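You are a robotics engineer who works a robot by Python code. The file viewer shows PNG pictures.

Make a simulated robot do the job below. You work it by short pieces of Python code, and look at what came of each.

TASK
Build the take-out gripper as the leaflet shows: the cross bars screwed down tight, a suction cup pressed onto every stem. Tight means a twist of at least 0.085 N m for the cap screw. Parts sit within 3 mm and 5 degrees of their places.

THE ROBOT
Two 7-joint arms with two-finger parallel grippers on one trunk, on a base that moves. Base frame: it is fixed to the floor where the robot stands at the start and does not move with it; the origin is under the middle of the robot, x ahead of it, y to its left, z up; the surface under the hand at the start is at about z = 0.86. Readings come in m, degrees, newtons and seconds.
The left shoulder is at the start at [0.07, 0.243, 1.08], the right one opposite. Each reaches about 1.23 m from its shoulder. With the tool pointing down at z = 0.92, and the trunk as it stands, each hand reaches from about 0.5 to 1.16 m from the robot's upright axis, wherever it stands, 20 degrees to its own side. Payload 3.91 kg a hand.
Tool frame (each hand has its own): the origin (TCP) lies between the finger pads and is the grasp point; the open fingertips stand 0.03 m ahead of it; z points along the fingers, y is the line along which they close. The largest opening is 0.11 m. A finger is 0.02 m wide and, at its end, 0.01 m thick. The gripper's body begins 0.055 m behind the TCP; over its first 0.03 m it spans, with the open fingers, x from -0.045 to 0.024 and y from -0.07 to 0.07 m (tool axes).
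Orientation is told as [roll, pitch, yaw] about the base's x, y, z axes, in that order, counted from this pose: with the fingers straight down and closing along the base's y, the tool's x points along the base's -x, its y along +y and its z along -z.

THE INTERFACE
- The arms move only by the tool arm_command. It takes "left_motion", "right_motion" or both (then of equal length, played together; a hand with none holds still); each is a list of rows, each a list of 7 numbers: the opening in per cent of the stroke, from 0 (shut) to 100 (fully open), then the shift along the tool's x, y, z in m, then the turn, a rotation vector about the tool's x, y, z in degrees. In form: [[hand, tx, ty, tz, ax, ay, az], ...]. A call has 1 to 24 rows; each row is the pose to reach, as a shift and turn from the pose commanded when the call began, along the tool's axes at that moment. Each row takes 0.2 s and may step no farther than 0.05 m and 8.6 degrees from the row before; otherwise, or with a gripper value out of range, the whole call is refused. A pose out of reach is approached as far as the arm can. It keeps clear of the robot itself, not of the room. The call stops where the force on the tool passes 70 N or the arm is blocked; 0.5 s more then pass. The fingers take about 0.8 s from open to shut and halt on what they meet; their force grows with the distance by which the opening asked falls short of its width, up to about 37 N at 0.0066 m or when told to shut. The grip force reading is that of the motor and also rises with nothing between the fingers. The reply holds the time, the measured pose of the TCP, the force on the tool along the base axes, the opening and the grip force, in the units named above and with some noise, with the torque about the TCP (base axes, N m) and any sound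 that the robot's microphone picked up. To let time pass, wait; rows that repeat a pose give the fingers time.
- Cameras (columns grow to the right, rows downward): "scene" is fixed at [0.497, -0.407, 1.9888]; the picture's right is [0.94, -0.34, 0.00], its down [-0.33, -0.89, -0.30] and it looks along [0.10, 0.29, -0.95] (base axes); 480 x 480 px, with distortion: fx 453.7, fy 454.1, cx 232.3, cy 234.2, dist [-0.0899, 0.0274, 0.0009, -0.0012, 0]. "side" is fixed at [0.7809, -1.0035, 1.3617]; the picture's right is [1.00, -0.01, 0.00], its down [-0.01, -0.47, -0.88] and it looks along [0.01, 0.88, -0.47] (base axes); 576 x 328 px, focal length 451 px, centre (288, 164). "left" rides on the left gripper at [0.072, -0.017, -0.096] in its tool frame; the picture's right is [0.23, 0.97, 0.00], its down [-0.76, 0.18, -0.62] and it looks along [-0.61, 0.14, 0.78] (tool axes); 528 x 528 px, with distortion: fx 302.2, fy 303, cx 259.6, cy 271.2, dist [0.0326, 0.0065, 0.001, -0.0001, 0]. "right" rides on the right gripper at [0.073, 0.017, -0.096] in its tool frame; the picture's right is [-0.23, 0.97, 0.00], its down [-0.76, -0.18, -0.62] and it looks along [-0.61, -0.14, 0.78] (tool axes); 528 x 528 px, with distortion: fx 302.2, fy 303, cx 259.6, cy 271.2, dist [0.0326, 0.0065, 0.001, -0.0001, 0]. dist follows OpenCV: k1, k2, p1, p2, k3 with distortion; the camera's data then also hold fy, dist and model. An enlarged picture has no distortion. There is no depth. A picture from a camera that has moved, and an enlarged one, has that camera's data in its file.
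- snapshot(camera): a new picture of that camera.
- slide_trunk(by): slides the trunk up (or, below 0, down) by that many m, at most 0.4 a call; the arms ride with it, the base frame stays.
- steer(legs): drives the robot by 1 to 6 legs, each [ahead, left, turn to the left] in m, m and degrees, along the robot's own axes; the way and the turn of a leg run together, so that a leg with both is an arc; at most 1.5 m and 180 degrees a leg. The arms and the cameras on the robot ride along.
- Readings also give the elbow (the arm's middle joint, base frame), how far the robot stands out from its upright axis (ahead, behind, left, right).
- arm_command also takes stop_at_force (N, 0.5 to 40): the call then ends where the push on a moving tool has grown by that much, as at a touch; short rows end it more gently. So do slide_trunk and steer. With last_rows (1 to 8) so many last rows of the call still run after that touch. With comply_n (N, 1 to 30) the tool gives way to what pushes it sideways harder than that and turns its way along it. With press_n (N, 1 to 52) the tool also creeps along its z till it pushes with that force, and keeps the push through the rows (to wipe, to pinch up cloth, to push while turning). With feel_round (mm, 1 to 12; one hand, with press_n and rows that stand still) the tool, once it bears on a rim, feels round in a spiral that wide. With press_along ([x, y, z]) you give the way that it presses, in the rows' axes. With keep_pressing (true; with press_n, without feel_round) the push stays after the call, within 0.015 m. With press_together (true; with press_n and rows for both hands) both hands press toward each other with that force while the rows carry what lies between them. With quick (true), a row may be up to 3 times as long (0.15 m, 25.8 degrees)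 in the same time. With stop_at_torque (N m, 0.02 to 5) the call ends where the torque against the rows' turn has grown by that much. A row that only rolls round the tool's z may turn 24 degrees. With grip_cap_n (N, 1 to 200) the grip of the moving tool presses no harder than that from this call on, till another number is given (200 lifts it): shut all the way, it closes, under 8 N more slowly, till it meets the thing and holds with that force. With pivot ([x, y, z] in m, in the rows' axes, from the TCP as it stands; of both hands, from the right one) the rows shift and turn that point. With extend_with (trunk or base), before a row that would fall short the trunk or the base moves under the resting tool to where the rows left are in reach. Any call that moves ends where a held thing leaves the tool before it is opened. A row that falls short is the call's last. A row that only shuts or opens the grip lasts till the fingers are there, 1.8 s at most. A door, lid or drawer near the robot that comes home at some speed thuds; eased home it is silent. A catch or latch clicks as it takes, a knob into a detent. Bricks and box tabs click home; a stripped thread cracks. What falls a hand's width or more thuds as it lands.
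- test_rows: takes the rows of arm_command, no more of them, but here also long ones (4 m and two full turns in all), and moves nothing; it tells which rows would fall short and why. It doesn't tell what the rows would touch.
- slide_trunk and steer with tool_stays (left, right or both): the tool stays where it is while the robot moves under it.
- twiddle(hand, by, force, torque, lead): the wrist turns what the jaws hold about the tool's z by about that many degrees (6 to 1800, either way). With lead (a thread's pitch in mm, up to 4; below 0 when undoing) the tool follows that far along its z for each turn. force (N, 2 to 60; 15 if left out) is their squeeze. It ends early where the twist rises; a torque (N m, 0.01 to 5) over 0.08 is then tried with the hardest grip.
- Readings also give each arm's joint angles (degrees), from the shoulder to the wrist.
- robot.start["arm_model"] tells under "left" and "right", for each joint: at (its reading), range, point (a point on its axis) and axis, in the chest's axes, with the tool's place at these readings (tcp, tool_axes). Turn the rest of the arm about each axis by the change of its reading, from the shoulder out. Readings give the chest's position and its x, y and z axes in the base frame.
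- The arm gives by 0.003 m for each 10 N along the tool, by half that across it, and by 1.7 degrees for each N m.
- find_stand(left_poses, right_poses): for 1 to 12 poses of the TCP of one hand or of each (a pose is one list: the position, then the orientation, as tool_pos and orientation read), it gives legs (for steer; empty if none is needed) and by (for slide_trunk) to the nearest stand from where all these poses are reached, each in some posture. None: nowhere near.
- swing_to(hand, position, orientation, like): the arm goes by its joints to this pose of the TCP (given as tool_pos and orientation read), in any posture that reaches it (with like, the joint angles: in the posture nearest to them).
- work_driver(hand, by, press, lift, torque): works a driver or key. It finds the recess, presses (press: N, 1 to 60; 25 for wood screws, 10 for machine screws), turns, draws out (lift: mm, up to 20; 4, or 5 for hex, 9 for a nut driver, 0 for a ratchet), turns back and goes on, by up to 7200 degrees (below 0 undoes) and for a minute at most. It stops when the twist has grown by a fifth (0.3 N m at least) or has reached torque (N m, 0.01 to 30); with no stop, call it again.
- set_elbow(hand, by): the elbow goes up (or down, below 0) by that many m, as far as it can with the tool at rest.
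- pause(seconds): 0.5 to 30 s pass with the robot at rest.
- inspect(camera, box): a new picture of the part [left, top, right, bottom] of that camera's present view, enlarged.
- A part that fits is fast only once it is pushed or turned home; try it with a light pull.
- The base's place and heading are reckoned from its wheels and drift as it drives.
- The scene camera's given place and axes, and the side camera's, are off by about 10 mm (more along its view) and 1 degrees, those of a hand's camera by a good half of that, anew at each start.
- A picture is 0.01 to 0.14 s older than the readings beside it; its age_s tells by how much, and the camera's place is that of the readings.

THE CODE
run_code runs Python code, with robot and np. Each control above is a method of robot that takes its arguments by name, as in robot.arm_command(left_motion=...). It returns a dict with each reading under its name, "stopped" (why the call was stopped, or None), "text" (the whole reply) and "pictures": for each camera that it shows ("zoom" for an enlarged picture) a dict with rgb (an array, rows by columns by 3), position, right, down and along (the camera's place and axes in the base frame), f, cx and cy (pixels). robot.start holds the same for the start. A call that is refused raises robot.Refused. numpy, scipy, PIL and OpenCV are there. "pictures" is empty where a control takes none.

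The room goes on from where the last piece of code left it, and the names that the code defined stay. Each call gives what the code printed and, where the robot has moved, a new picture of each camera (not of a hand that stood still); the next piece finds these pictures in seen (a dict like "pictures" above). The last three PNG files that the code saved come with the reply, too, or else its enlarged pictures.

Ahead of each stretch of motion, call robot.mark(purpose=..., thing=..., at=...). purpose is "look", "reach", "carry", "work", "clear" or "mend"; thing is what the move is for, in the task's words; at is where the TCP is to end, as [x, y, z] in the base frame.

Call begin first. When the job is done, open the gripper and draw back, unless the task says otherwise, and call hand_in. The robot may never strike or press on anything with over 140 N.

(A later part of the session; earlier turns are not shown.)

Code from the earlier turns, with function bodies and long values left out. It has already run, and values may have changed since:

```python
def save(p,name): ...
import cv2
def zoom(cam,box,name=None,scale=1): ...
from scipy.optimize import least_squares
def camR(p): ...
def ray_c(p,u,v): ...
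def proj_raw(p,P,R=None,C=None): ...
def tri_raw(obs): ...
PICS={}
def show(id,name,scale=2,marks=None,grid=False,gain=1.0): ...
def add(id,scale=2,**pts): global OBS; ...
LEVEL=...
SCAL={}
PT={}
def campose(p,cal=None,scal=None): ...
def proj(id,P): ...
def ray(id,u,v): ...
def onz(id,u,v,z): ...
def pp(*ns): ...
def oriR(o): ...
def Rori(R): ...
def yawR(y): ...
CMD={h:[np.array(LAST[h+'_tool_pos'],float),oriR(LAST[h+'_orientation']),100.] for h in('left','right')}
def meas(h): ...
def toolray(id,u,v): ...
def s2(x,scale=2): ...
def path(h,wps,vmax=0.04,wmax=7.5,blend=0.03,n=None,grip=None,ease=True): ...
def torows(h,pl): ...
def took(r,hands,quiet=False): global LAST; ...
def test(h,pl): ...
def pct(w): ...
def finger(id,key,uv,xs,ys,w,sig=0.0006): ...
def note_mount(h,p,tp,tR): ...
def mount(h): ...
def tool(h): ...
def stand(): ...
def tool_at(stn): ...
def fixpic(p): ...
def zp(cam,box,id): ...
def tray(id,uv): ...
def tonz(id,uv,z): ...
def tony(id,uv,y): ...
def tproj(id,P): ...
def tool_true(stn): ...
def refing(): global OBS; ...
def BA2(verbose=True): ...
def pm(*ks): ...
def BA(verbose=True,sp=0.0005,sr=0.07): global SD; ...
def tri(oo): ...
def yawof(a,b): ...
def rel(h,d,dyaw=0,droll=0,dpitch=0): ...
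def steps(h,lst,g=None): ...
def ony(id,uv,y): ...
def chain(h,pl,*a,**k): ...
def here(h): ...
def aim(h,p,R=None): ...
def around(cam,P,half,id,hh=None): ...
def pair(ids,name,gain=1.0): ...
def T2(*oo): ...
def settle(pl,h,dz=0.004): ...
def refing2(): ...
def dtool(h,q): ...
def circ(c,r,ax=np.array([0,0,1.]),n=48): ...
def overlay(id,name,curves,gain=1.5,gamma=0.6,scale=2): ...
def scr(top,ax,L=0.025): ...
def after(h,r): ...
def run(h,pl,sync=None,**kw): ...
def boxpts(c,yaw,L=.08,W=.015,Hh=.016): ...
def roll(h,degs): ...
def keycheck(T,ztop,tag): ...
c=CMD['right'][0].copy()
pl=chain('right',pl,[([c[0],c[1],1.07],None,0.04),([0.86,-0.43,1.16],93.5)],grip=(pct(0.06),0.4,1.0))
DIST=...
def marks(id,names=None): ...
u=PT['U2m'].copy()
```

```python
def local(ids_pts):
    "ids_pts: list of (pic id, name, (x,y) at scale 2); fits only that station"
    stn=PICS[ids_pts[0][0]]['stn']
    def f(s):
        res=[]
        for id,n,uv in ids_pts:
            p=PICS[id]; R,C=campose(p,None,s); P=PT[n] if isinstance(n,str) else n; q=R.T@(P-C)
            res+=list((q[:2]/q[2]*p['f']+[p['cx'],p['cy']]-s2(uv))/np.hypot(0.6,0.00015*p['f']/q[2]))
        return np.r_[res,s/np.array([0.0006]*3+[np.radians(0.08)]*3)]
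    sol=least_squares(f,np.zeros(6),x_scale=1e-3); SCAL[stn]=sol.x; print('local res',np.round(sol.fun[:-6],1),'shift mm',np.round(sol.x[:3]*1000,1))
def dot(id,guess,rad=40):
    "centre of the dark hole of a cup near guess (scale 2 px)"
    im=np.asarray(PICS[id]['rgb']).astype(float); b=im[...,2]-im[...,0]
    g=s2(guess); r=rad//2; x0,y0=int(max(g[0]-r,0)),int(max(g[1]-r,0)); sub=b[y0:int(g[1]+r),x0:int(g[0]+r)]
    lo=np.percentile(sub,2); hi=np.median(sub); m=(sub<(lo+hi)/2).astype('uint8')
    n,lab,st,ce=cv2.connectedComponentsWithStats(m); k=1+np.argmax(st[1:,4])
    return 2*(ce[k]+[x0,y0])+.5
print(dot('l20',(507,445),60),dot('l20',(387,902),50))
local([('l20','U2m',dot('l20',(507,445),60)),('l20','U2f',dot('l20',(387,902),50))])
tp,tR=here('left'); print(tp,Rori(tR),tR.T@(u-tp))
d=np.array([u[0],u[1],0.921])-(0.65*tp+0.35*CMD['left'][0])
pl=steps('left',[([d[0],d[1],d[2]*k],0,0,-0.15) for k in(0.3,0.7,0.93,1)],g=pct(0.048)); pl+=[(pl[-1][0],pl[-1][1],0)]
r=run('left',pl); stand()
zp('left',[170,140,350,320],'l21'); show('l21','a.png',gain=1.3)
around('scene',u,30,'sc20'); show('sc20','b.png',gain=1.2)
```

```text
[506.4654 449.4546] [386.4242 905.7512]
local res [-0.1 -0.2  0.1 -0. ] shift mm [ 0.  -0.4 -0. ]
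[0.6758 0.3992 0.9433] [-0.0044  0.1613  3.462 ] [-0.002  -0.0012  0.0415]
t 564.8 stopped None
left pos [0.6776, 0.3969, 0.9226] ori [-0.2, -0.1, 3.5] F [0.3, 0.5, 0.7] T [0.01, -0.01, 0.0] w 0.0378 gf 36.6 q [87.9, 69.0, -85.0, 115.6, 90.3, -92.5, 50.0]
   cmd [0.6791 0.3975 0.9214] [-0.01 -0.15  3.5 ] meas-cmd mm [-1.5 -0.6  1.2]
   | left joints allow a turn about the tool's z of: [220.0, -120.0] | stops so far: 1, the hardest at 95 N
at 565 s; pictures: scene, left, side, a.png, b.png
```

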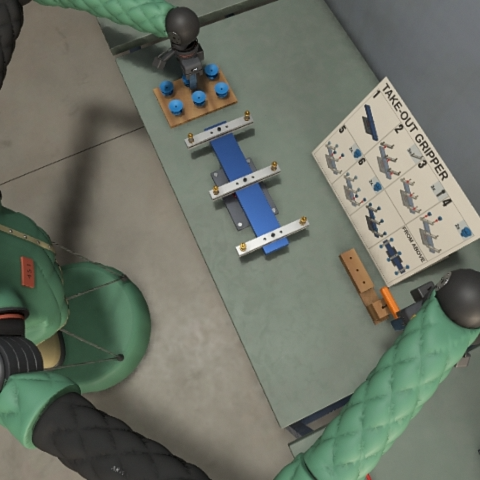

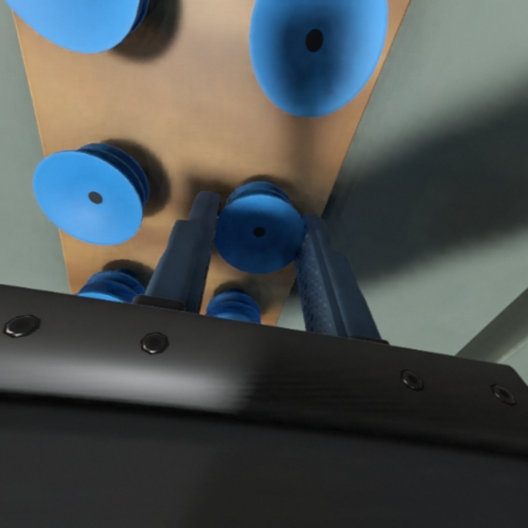

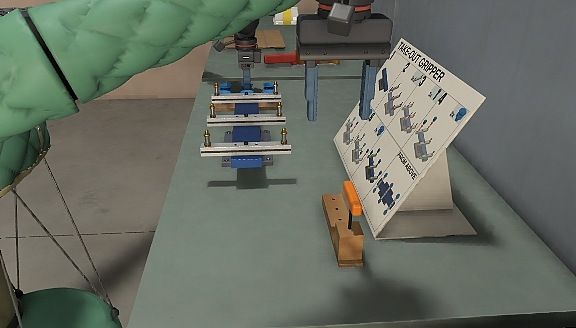

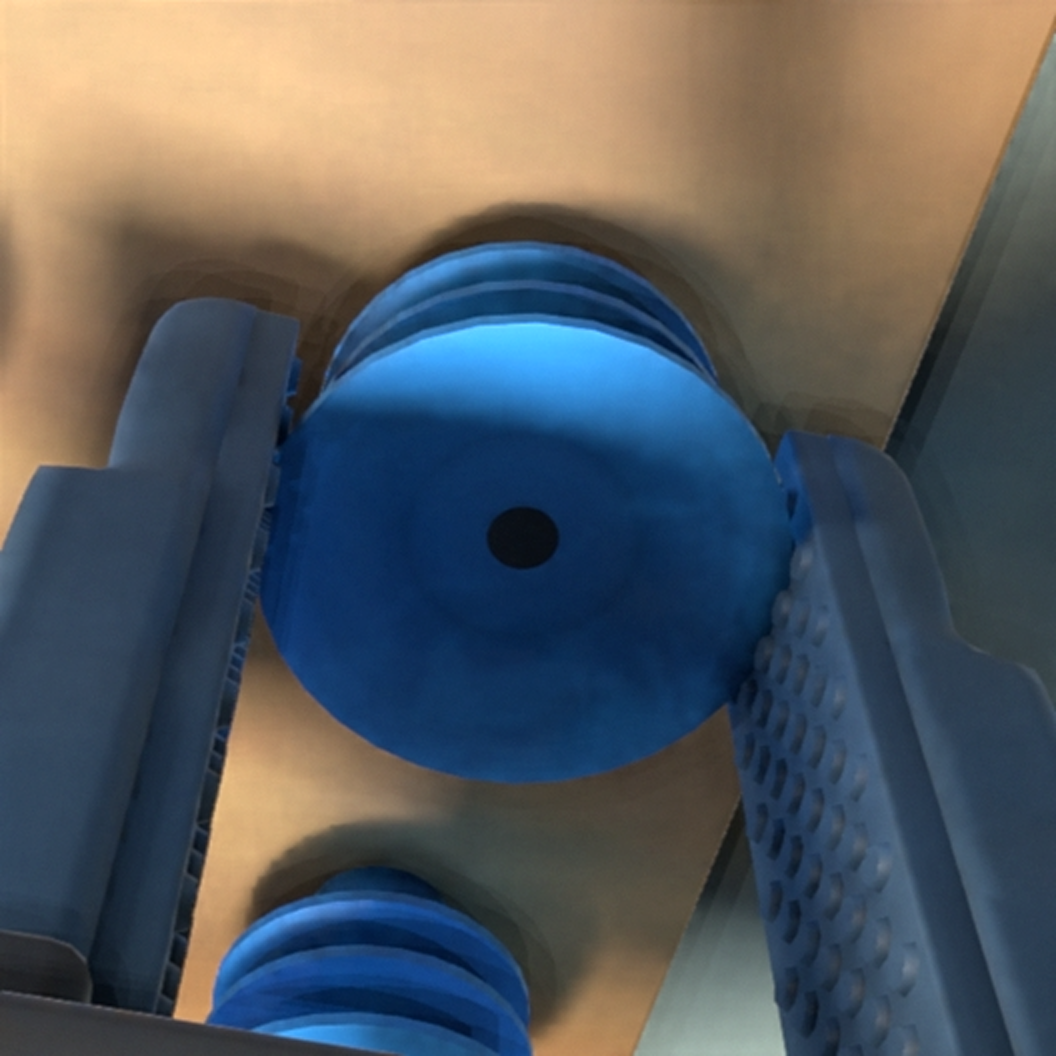

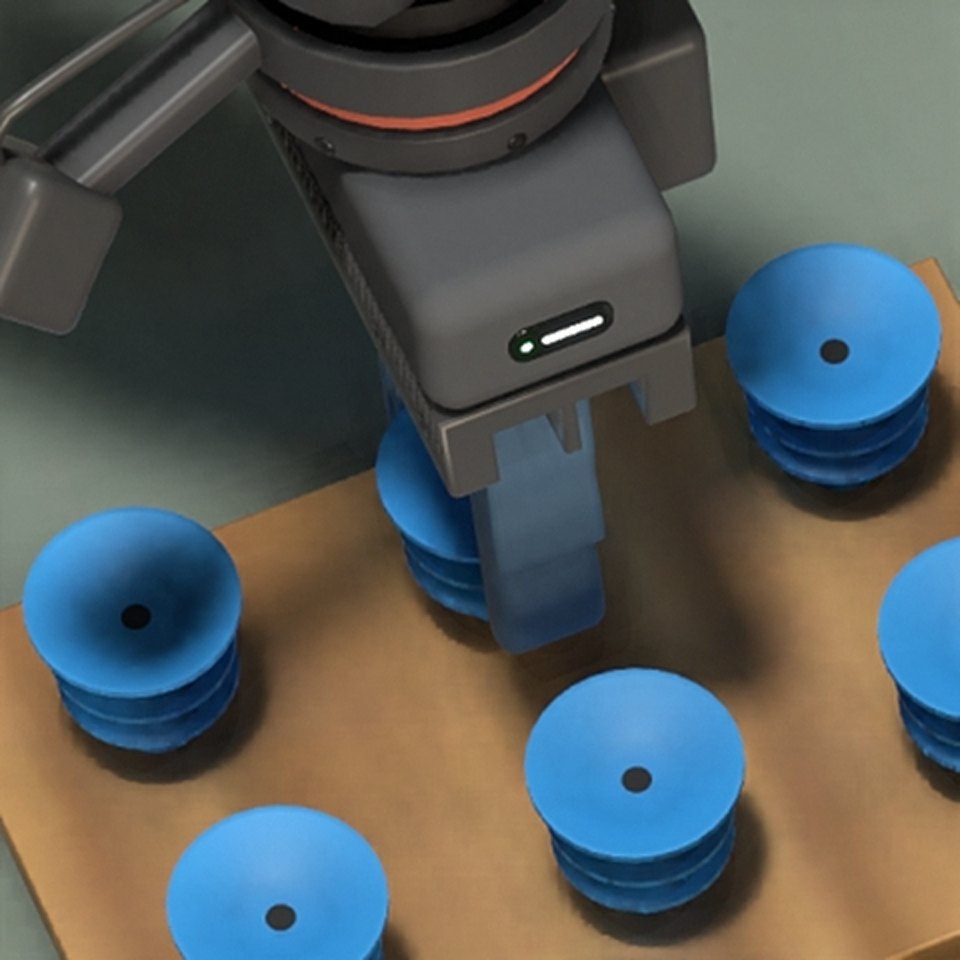

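```python
def cupmodel(base,ax):
    "ax points from neck end to lip"
    return [circ(base,.0076,ax),circ(base+ax*.0146,.0172,ax),circ(base+ax*.0237,.0172,ax),circ(base+ax*.0355,.020,ax),circ(base+ax*.031,.0026,ax,16)]
def carry(stem,zc,n,zend=1.0395):
    c=CMD['left'][0].copy(); T=PT[stem]
    robot.mark(purpose='carry',thing='suction cup (%d of 6) onto its stem'%n,at=[float(T[0]),float(T[1]),1.025])
    pl=steps('left',[[0,0,0.005],[0,0,0.016]])
    pl=chain('left',pl,[([c[0],c[1],zc],None,0.045),([T[0]+OFFL[0],T[1]+OFFL[1],zc],oriR([0,-0.1,3.5]),0.025),([T[0]+OFFL[0],T[1]+OFFL[1],zend+0.004+OFFL[2]],oriR([0,-0.1,3.5]))],vmax=0.04)
    pl=settle(pl,'left'); assert len(pl)<=24
    r=run('left',pl); stand(); return r
OFFL=np.array([0.001,0.0002,-0.0005])
def lookstem(stem,tag):
    T=PT[stem]
    around('side',T+[0,0,0.012],24,'sdc'+tag); zp('left',[130,60,400,330],'lc'+tag); around('scene',T+[0,0,0.015],24,'scc'+tag)
    tp,tR=here('left'); cs=cupmodel(tp+tR@[0,0,0.051],-tR[:,2])+[circ(T,.002,n=16)]
    overlay('sdc'+tag,'a.png',cs,gain=1.1,gamma=.9); overlay('lc'+tag,'b.png',cs,gain=1.2,gamma=.8); overlay('scc'+tag,'c.png',cs,gain=1.1,gamma=.9)
    pm('lc'+tag); print(tp,Rori(tR),tp-CMD['left'][0])
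carry('Y1s0',1.065,1); lookstem('Y1s0','1')
```

```text
t 568.7 stopped None
left pos [0.6141, 0.1793, 1.0401] ori [0.2, 0.0, 3.5] F [0.1, -0.1, 0.1] T [-0.03, -0.02, 0.0] w 0.0378 gf 36.7 q [96.2, 51.5, -80.4, 124.4, 100.9, -99.5, 77.6]
   cmd [0.6125 0.1794 1.039 ] [ 0.  -0.1  3.5] meas-cmd mm [ 1.6 -0.1  1.1]
   | left joints allow a turn about the tool's z of: [250.0, -90.0] | stops so far: 1, the hardest at 95 N
lc1 [('Bo1f', 79, 730), ('Bo1n', 91, 359), ('K1f', 506, 889), ('K1n', 580, 661), ('U1f', 864, 993), ('U1m', 981, 804), ('Y1h0', 425, 729), ('Y1h2', 384, 897), ('Y1m', 399, 834), ('Y1s0', 501, 528)]
[0.6126 0.1796 1.0397] [ 0.1487 -0.0615  3.4891] [0.0001 0.0002 0.0007]
at 569 s; pictures: scene, left, side, a.png, b.png, c.png
```

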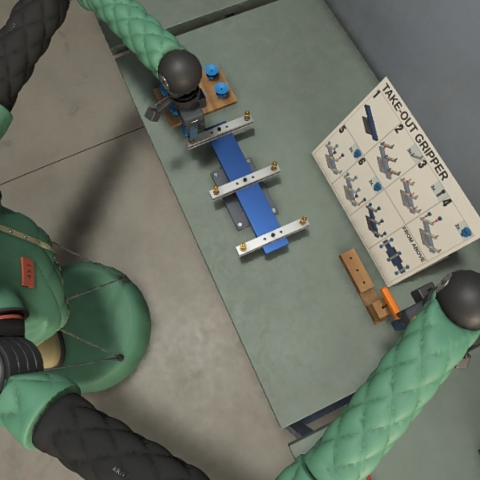

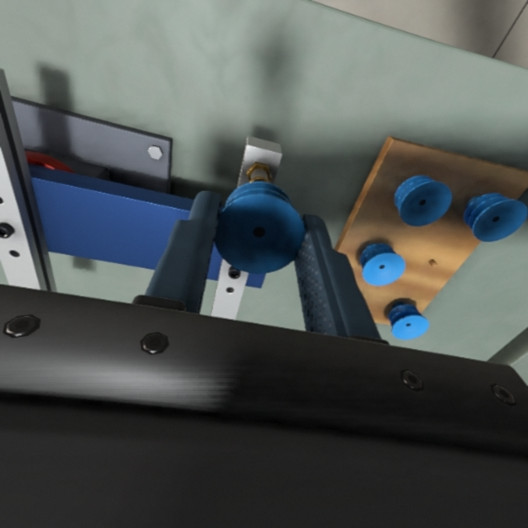

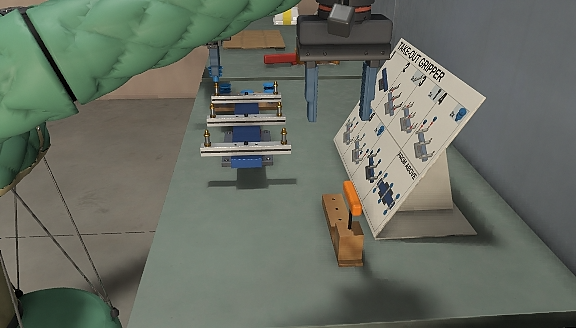

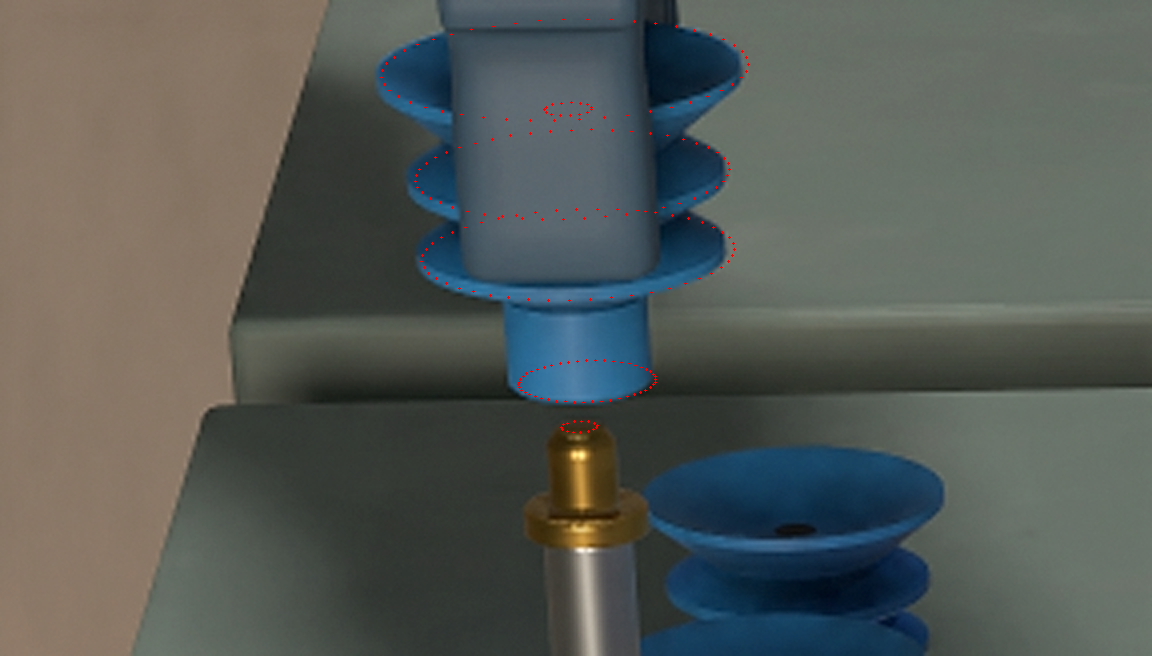

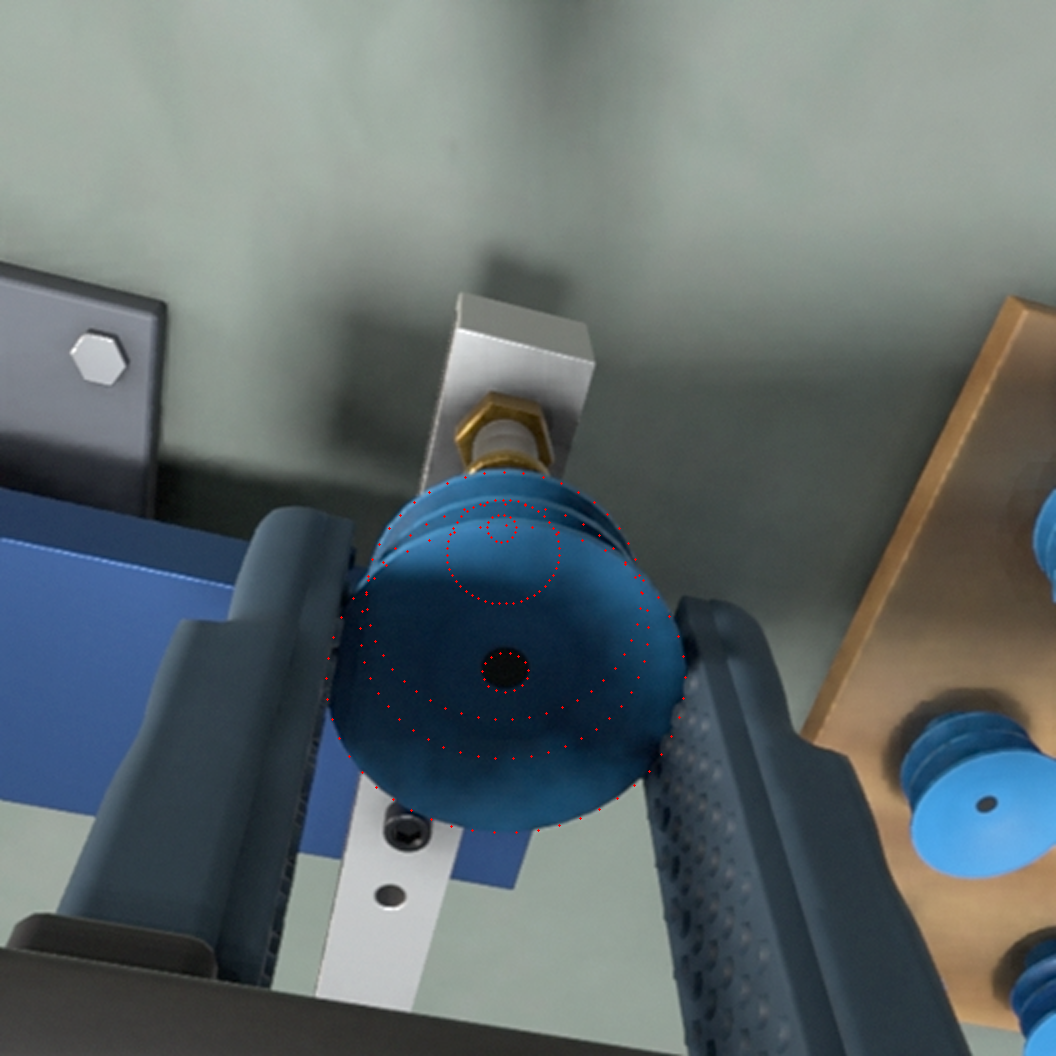

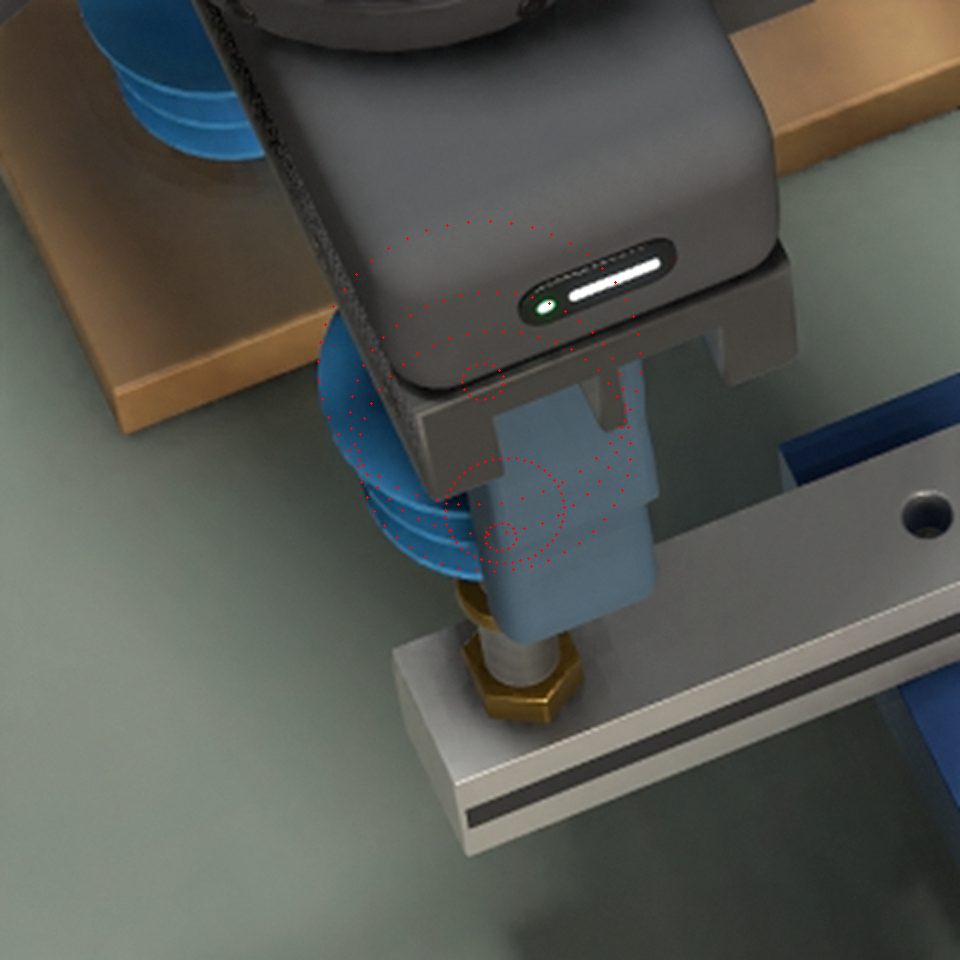

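```python
import inspect as _i
local([('lc1','Bo1n',(99,358)),('lc1','Y1h2',(391,897)),('lc1','Y1m',(407,829)),('lc1','K1f',(514,889)),('lc1','U1m',(987,804))])
tp,tR=here('left'); print(tp,Rori(tR)); print('neck',tp+tR@[0,0,0.051],'stem',PT['Y1s0'])
cs=cupmodel(tp+tR@[0,0,0.051],-tR[:,2])+[circ(PT['Y1s0'],.002,n=16)]
overlay('sdc1','a.png',cs,gain=1.1,gamma=.9); overlay('lc1','b.png',cs,gain=1.2,gamma=.8); show('sdc1','c.png',1.2)
```

```text
local res [-0.2  0.   0.2 -1.2 -0.4  2.2 -0.8 -0.6  0.3 -0.5] shift mm [-1.2  0.3 -0.1]
[0.6132 0.1783 1.04  ] [ 0.0605 -0.0759  3.4591]
neck [0.6132 0.1784 0.989 ] stem [0.6115 0.1792 0.9837]
at 569 s; pictures: a.png, b.png, c.png
```

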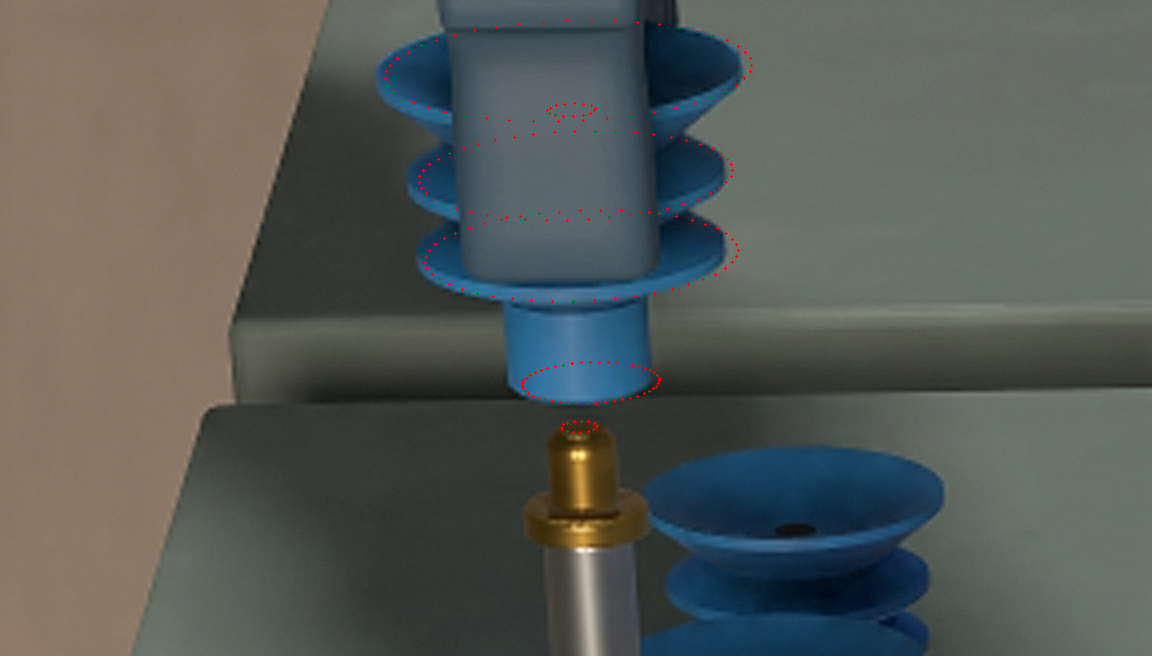

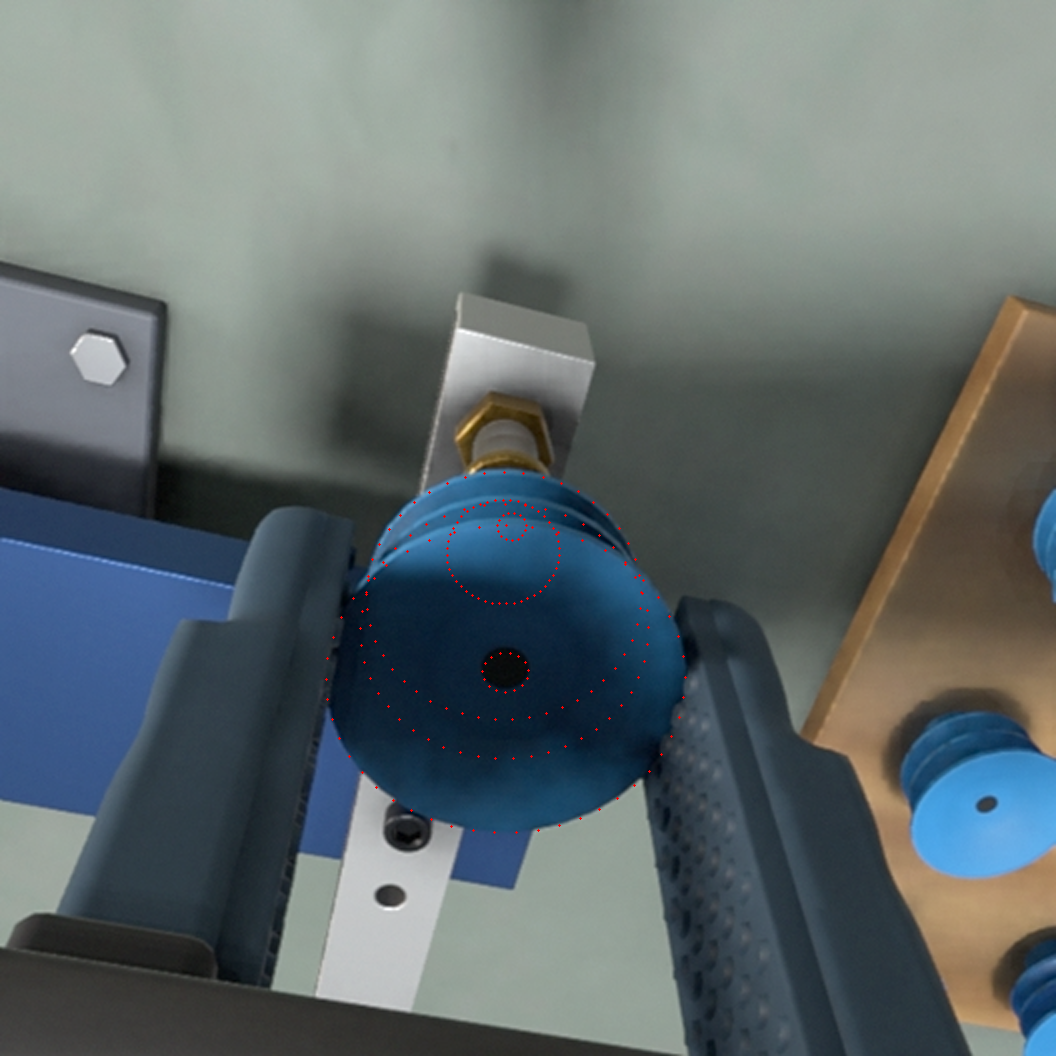

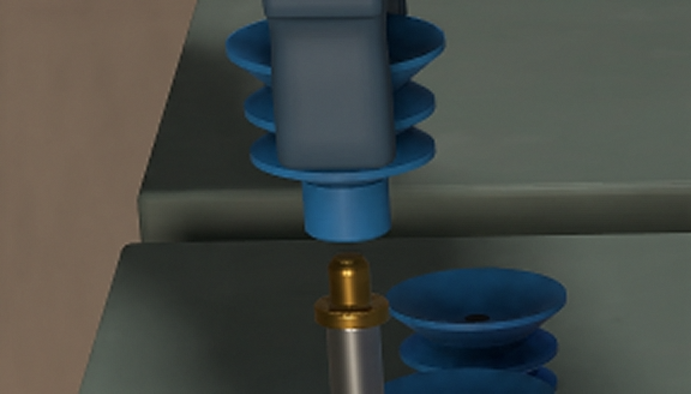

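```python
robot.mark(purpose='work',thing='press suction cup (1 of 6) onto its stem',at=[0.6115,0.1792,1.025])
lst=[[-0.0002,0.0008,-0.002],[-0.0002,0.0008,-0.004]]+[[-0.0002,0.0008,-0.004-0.0015*k] for k in range(1,12)]
r=run('left',steps('left',lst),stop_at_force=18); stand()
print(r['text'])
lookstem('Y1s0','1p')
```

```text
t 570.8 stopped stopped in row 8 (left hand): the force on the tool changed by as much as was asked; the commanded pose now lies on the row's line, as far along as the tool got
left pos [0.6129, 0.1827, 1.035] ori [0.0, -0.3, 3.5] F [1.0, 0.7, 1.2] T [-0.05, -0.02, -0.01] w 0.0378 gf 36.9 q [95.7, 51.8, -80.3, 124.8, 100.2, -99.3, 77.6]
   cmd [0.6123 0.1802 1.035 ] [ 0.  -0.1  3.5] meas-cmd mm [0.6 2.5 0. ]
   | left joints allow a turn about the tool's z of: [250.0, -90.0] | stops so far: 1, the hardest at 95 N | stopped in row 8 (left hand): the force on the tool changed by as much as was asked; the commanded pose now lies on the row's line, as far along as the tool got
time_s: 570.8
left_tool_pos: [0.6129, 0.1827, 1.035]
left_orientation: [0.0, -0.3, 3.5]
left_ft_force: [1.0, 0.7, 1.2]
left_wrist_torque: [-0.05, -0.02, -0.01]
left_width: 0.0378
left_gripper_force: 36.9
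left_joint angles: [95.7, 51.8, -80.3, 124.8, 100.2, -99.3, 77.6]
left_elbow: [0.4301, 0.6442, 1.1391]
right_tool_pos: [0.8603, -0.4327, 1.1573]
right_orientation: [-0.1, -0.3, 93.3]
right_ft_force: [-0.4, 0.5, 0.7]
right_wrist_torque: [-0.03, -0.02, 0.03]
right_width: 0.0602
right_gripper_force: 0.0
right_joint angles: [106.5, 51.6, -87.1, 80.7, -82.3, 106.5, 117.2]
right_elbow: [0.4171, -0.6426, 1.2038]
left joints allow a turn about the tool's z of: [250.0, -90.0]
trunk travel left (down, up): [-0.544, 0.396]
robot x, y, heading: [0.0053, 0.0004, 0.1]
stands out: [0.922, 0.27, 0.728, 0.727]
chest position: [0.0101, -0.0004, 1.0981]
chest axes: [[1.0, -0.0001, -0.0095], [0.0001, 1.0, 0.0009], [0.0095, -0.0009, 1.0]]
stops so far: 1, the hardest at 95 N
stopped in row 8 (left hand): the force on the tool changed by as much as was asked; the commanded pose now lies on the row's line, as far along as the tool got
lc1p [('Bo1f', 63, 738), ('Bo1n', 71, 363), ('K1f', 494, 902), ('K1n', 568, 673), ('U1f', 859, 1005), ('U1m', 977, 816), ('Y1h0', 408, 743), ('Y1h2', 368, 911), ('Y1m', 382, 849), ('Y1s0', 479, 544)]
[0.6116 0.1827 1.0343] [-0.0143 -0.3404  3.5208] [-0.0007  0.0025 -0.0007]
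at 571 s; pictures: scene, left, side, a.png, b.png, c.png
```

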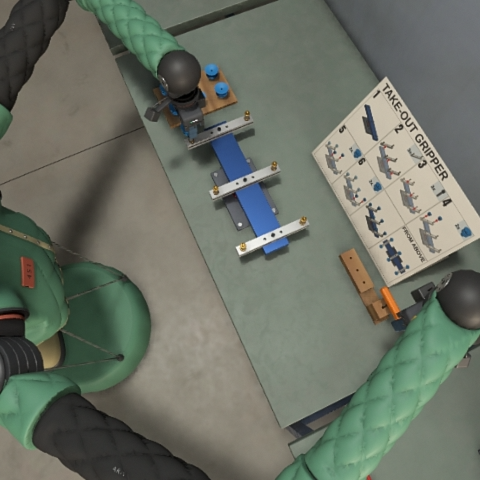

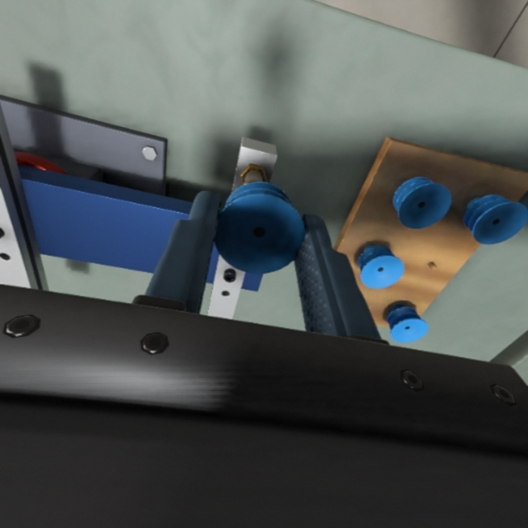

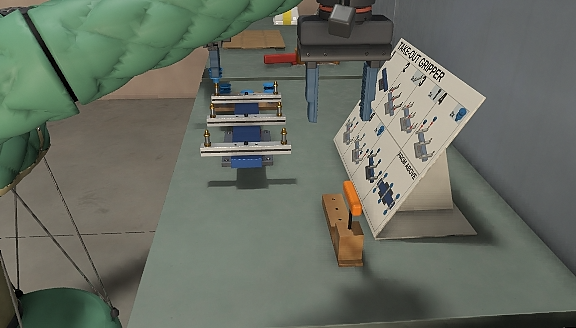

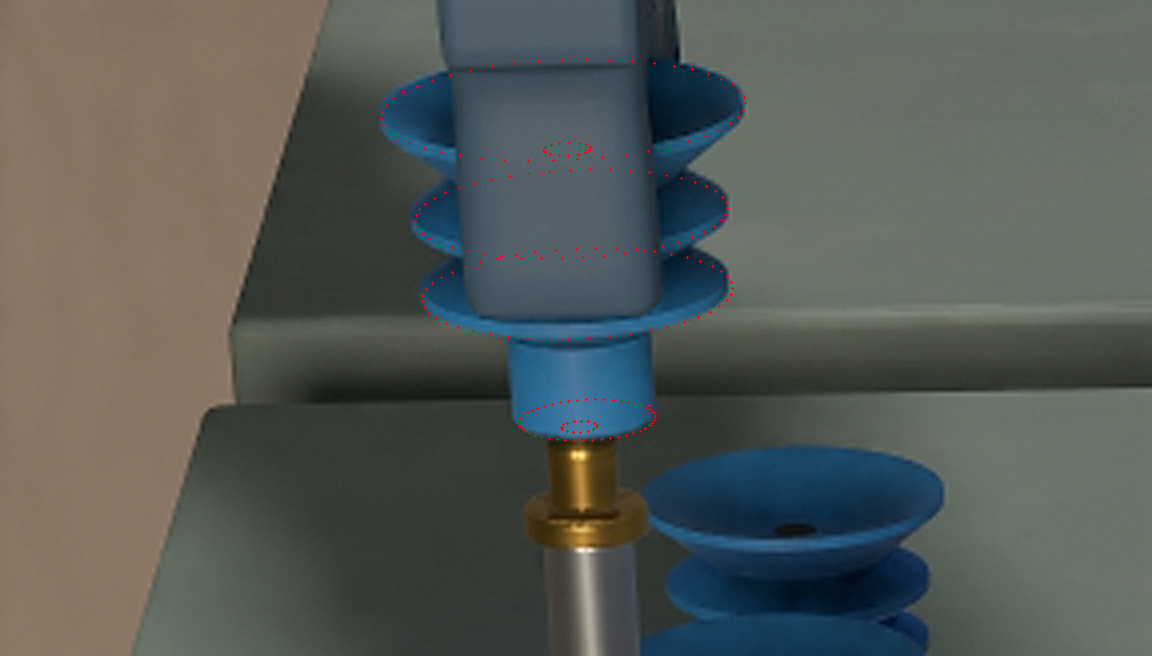

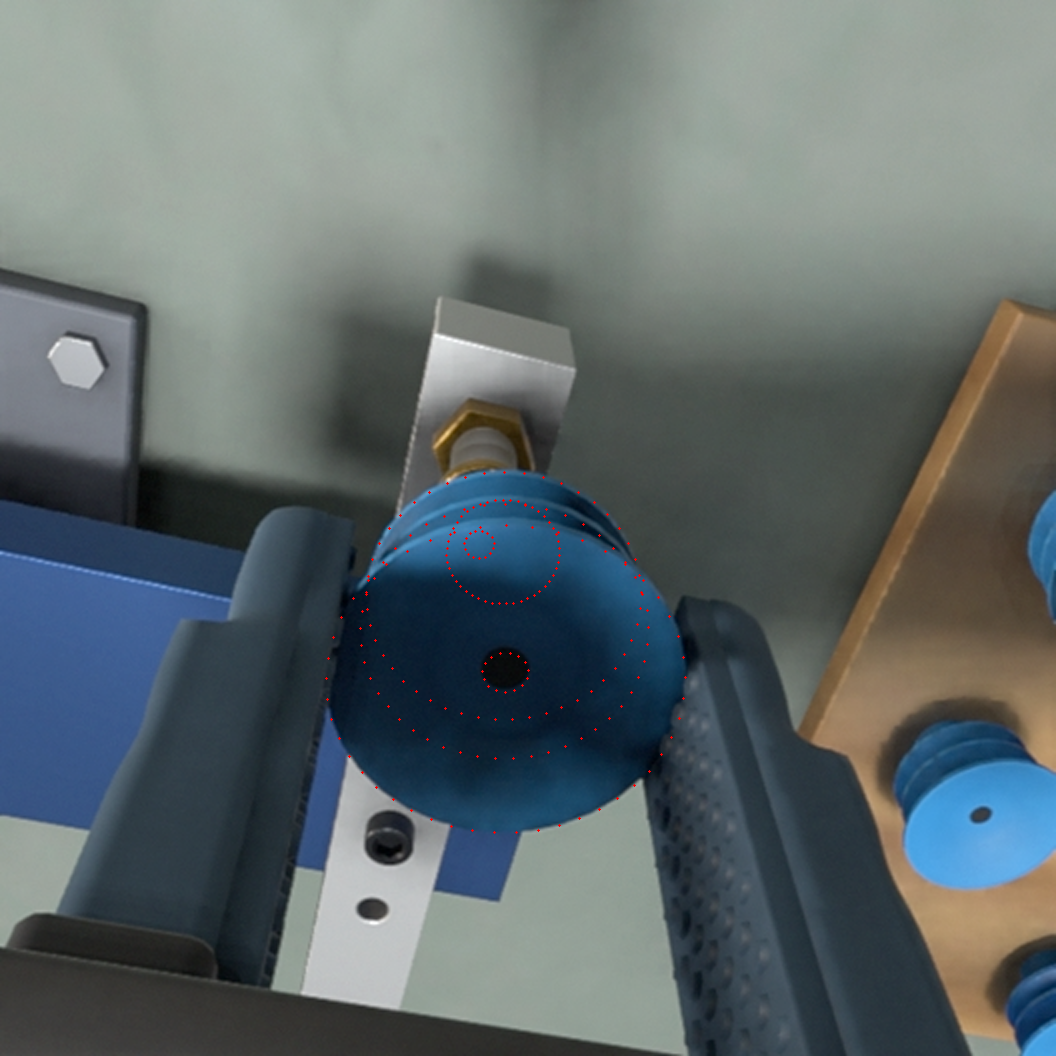

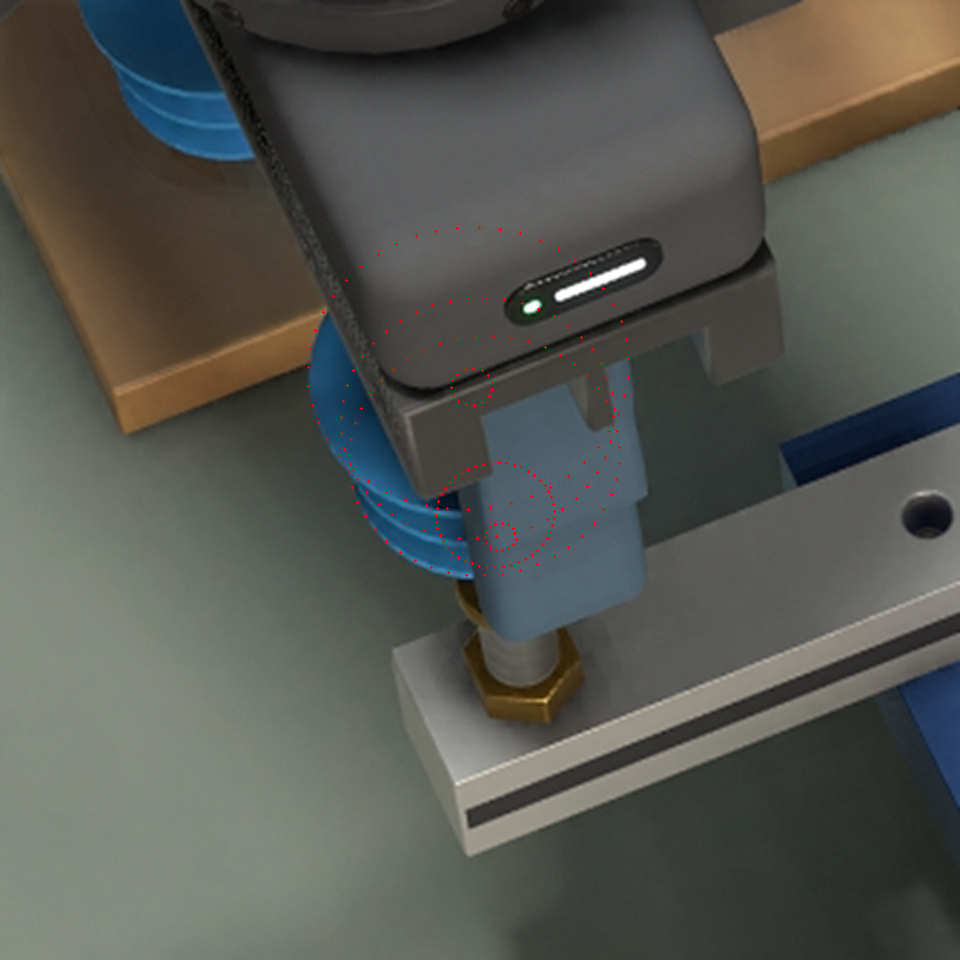

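```python
robot.mark(purpose='mend',thing='centre suction cup (1 of 6) on its stem',at=[0.6115,0.1792,1.031])
lst=[[0,-0.0007,0],[0,-0.0014,0],[0,-0.002,0],[0,-0.002,0],[0,-0.002,0]]
r=run('left',steps('left',lst),press_n=5,sync=False); CMD['left'][0][2]=r['left_tool_pos'][2]; stand()
print(r['text'][:600])
lookstem('Y1s0','1q')
```

```text
t 571.9 stopped None
left pos [0.611, 0.1786, 1.0333] ori [0.1, -0.3, 3.5] F [2.6, 0.1, 0.1] T [-0.02, -0.09, -0.02] w 0.0378 gf 36.8 q [95.6, 51.6, -80.4, 125.0, 100.0, -99.2, 78.0]
   cmd [0.6123 0.1782 1.035 ] [ 0.  -0.1  3.5] meas-cmd mm [-1.3  0.4 -1.7]
   | left joints allow a turn about the tool's z of: [250.0, -90.0] | stops so far: 1, the hardest at 95 N
time_s: 571.9
left_tool_pos: [0.611, 0.1786, 1.0333]
left_orientation: [0.1, -0.3, 3.5]
left_ft_force: [2.6, 0.1, 0.1]
left_mean force: [1.63, 0.64, 1.57]
left_wrist_torque: [-0.02, -0.09, -0.02]
left_width: 0.0378
left_gripper_force: 36.8
left_joint angles: [95.6, 51.6, -80.4, 125.0, 100.0, -99.2, 78.0]
left_elbow: [0.4344, 0.6434, 1.1409]
right_tool_pos: [0.8603, -0.4326, 1.1572]
right_orientation: [-0.1, -0.3, 93.3]
right_ft_force: [0.3, -0.1, 0.2]
right_mean force: [-0.24, -0.06, 0.42]
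right_wrist_torque: [0.03, -0.01, 0.0]
right_width: 0.0602
right_gripper_force: 0.1
right_joint angles: [
lc1q [('Bo1f', 74, 747), ('Bo1n', 84, 375), ('K1f', 507, 913), ('K1n', 582, 685), ('U1f', 869, 1013), ('U1m', 989, 825), ('Y1h0', 424, 756), ('Y1h2', 382, 923), ('Y1m', 397, 861), ('Y1s0', 501, 563)]
[0.6107 0.1791 1.0327] [ 0.0999 -0.3693  3.4953] [-0.0016  0.001  -0.0006]
at 572 s; pictures: scene, left, side, a.png, b.png, c.png
```

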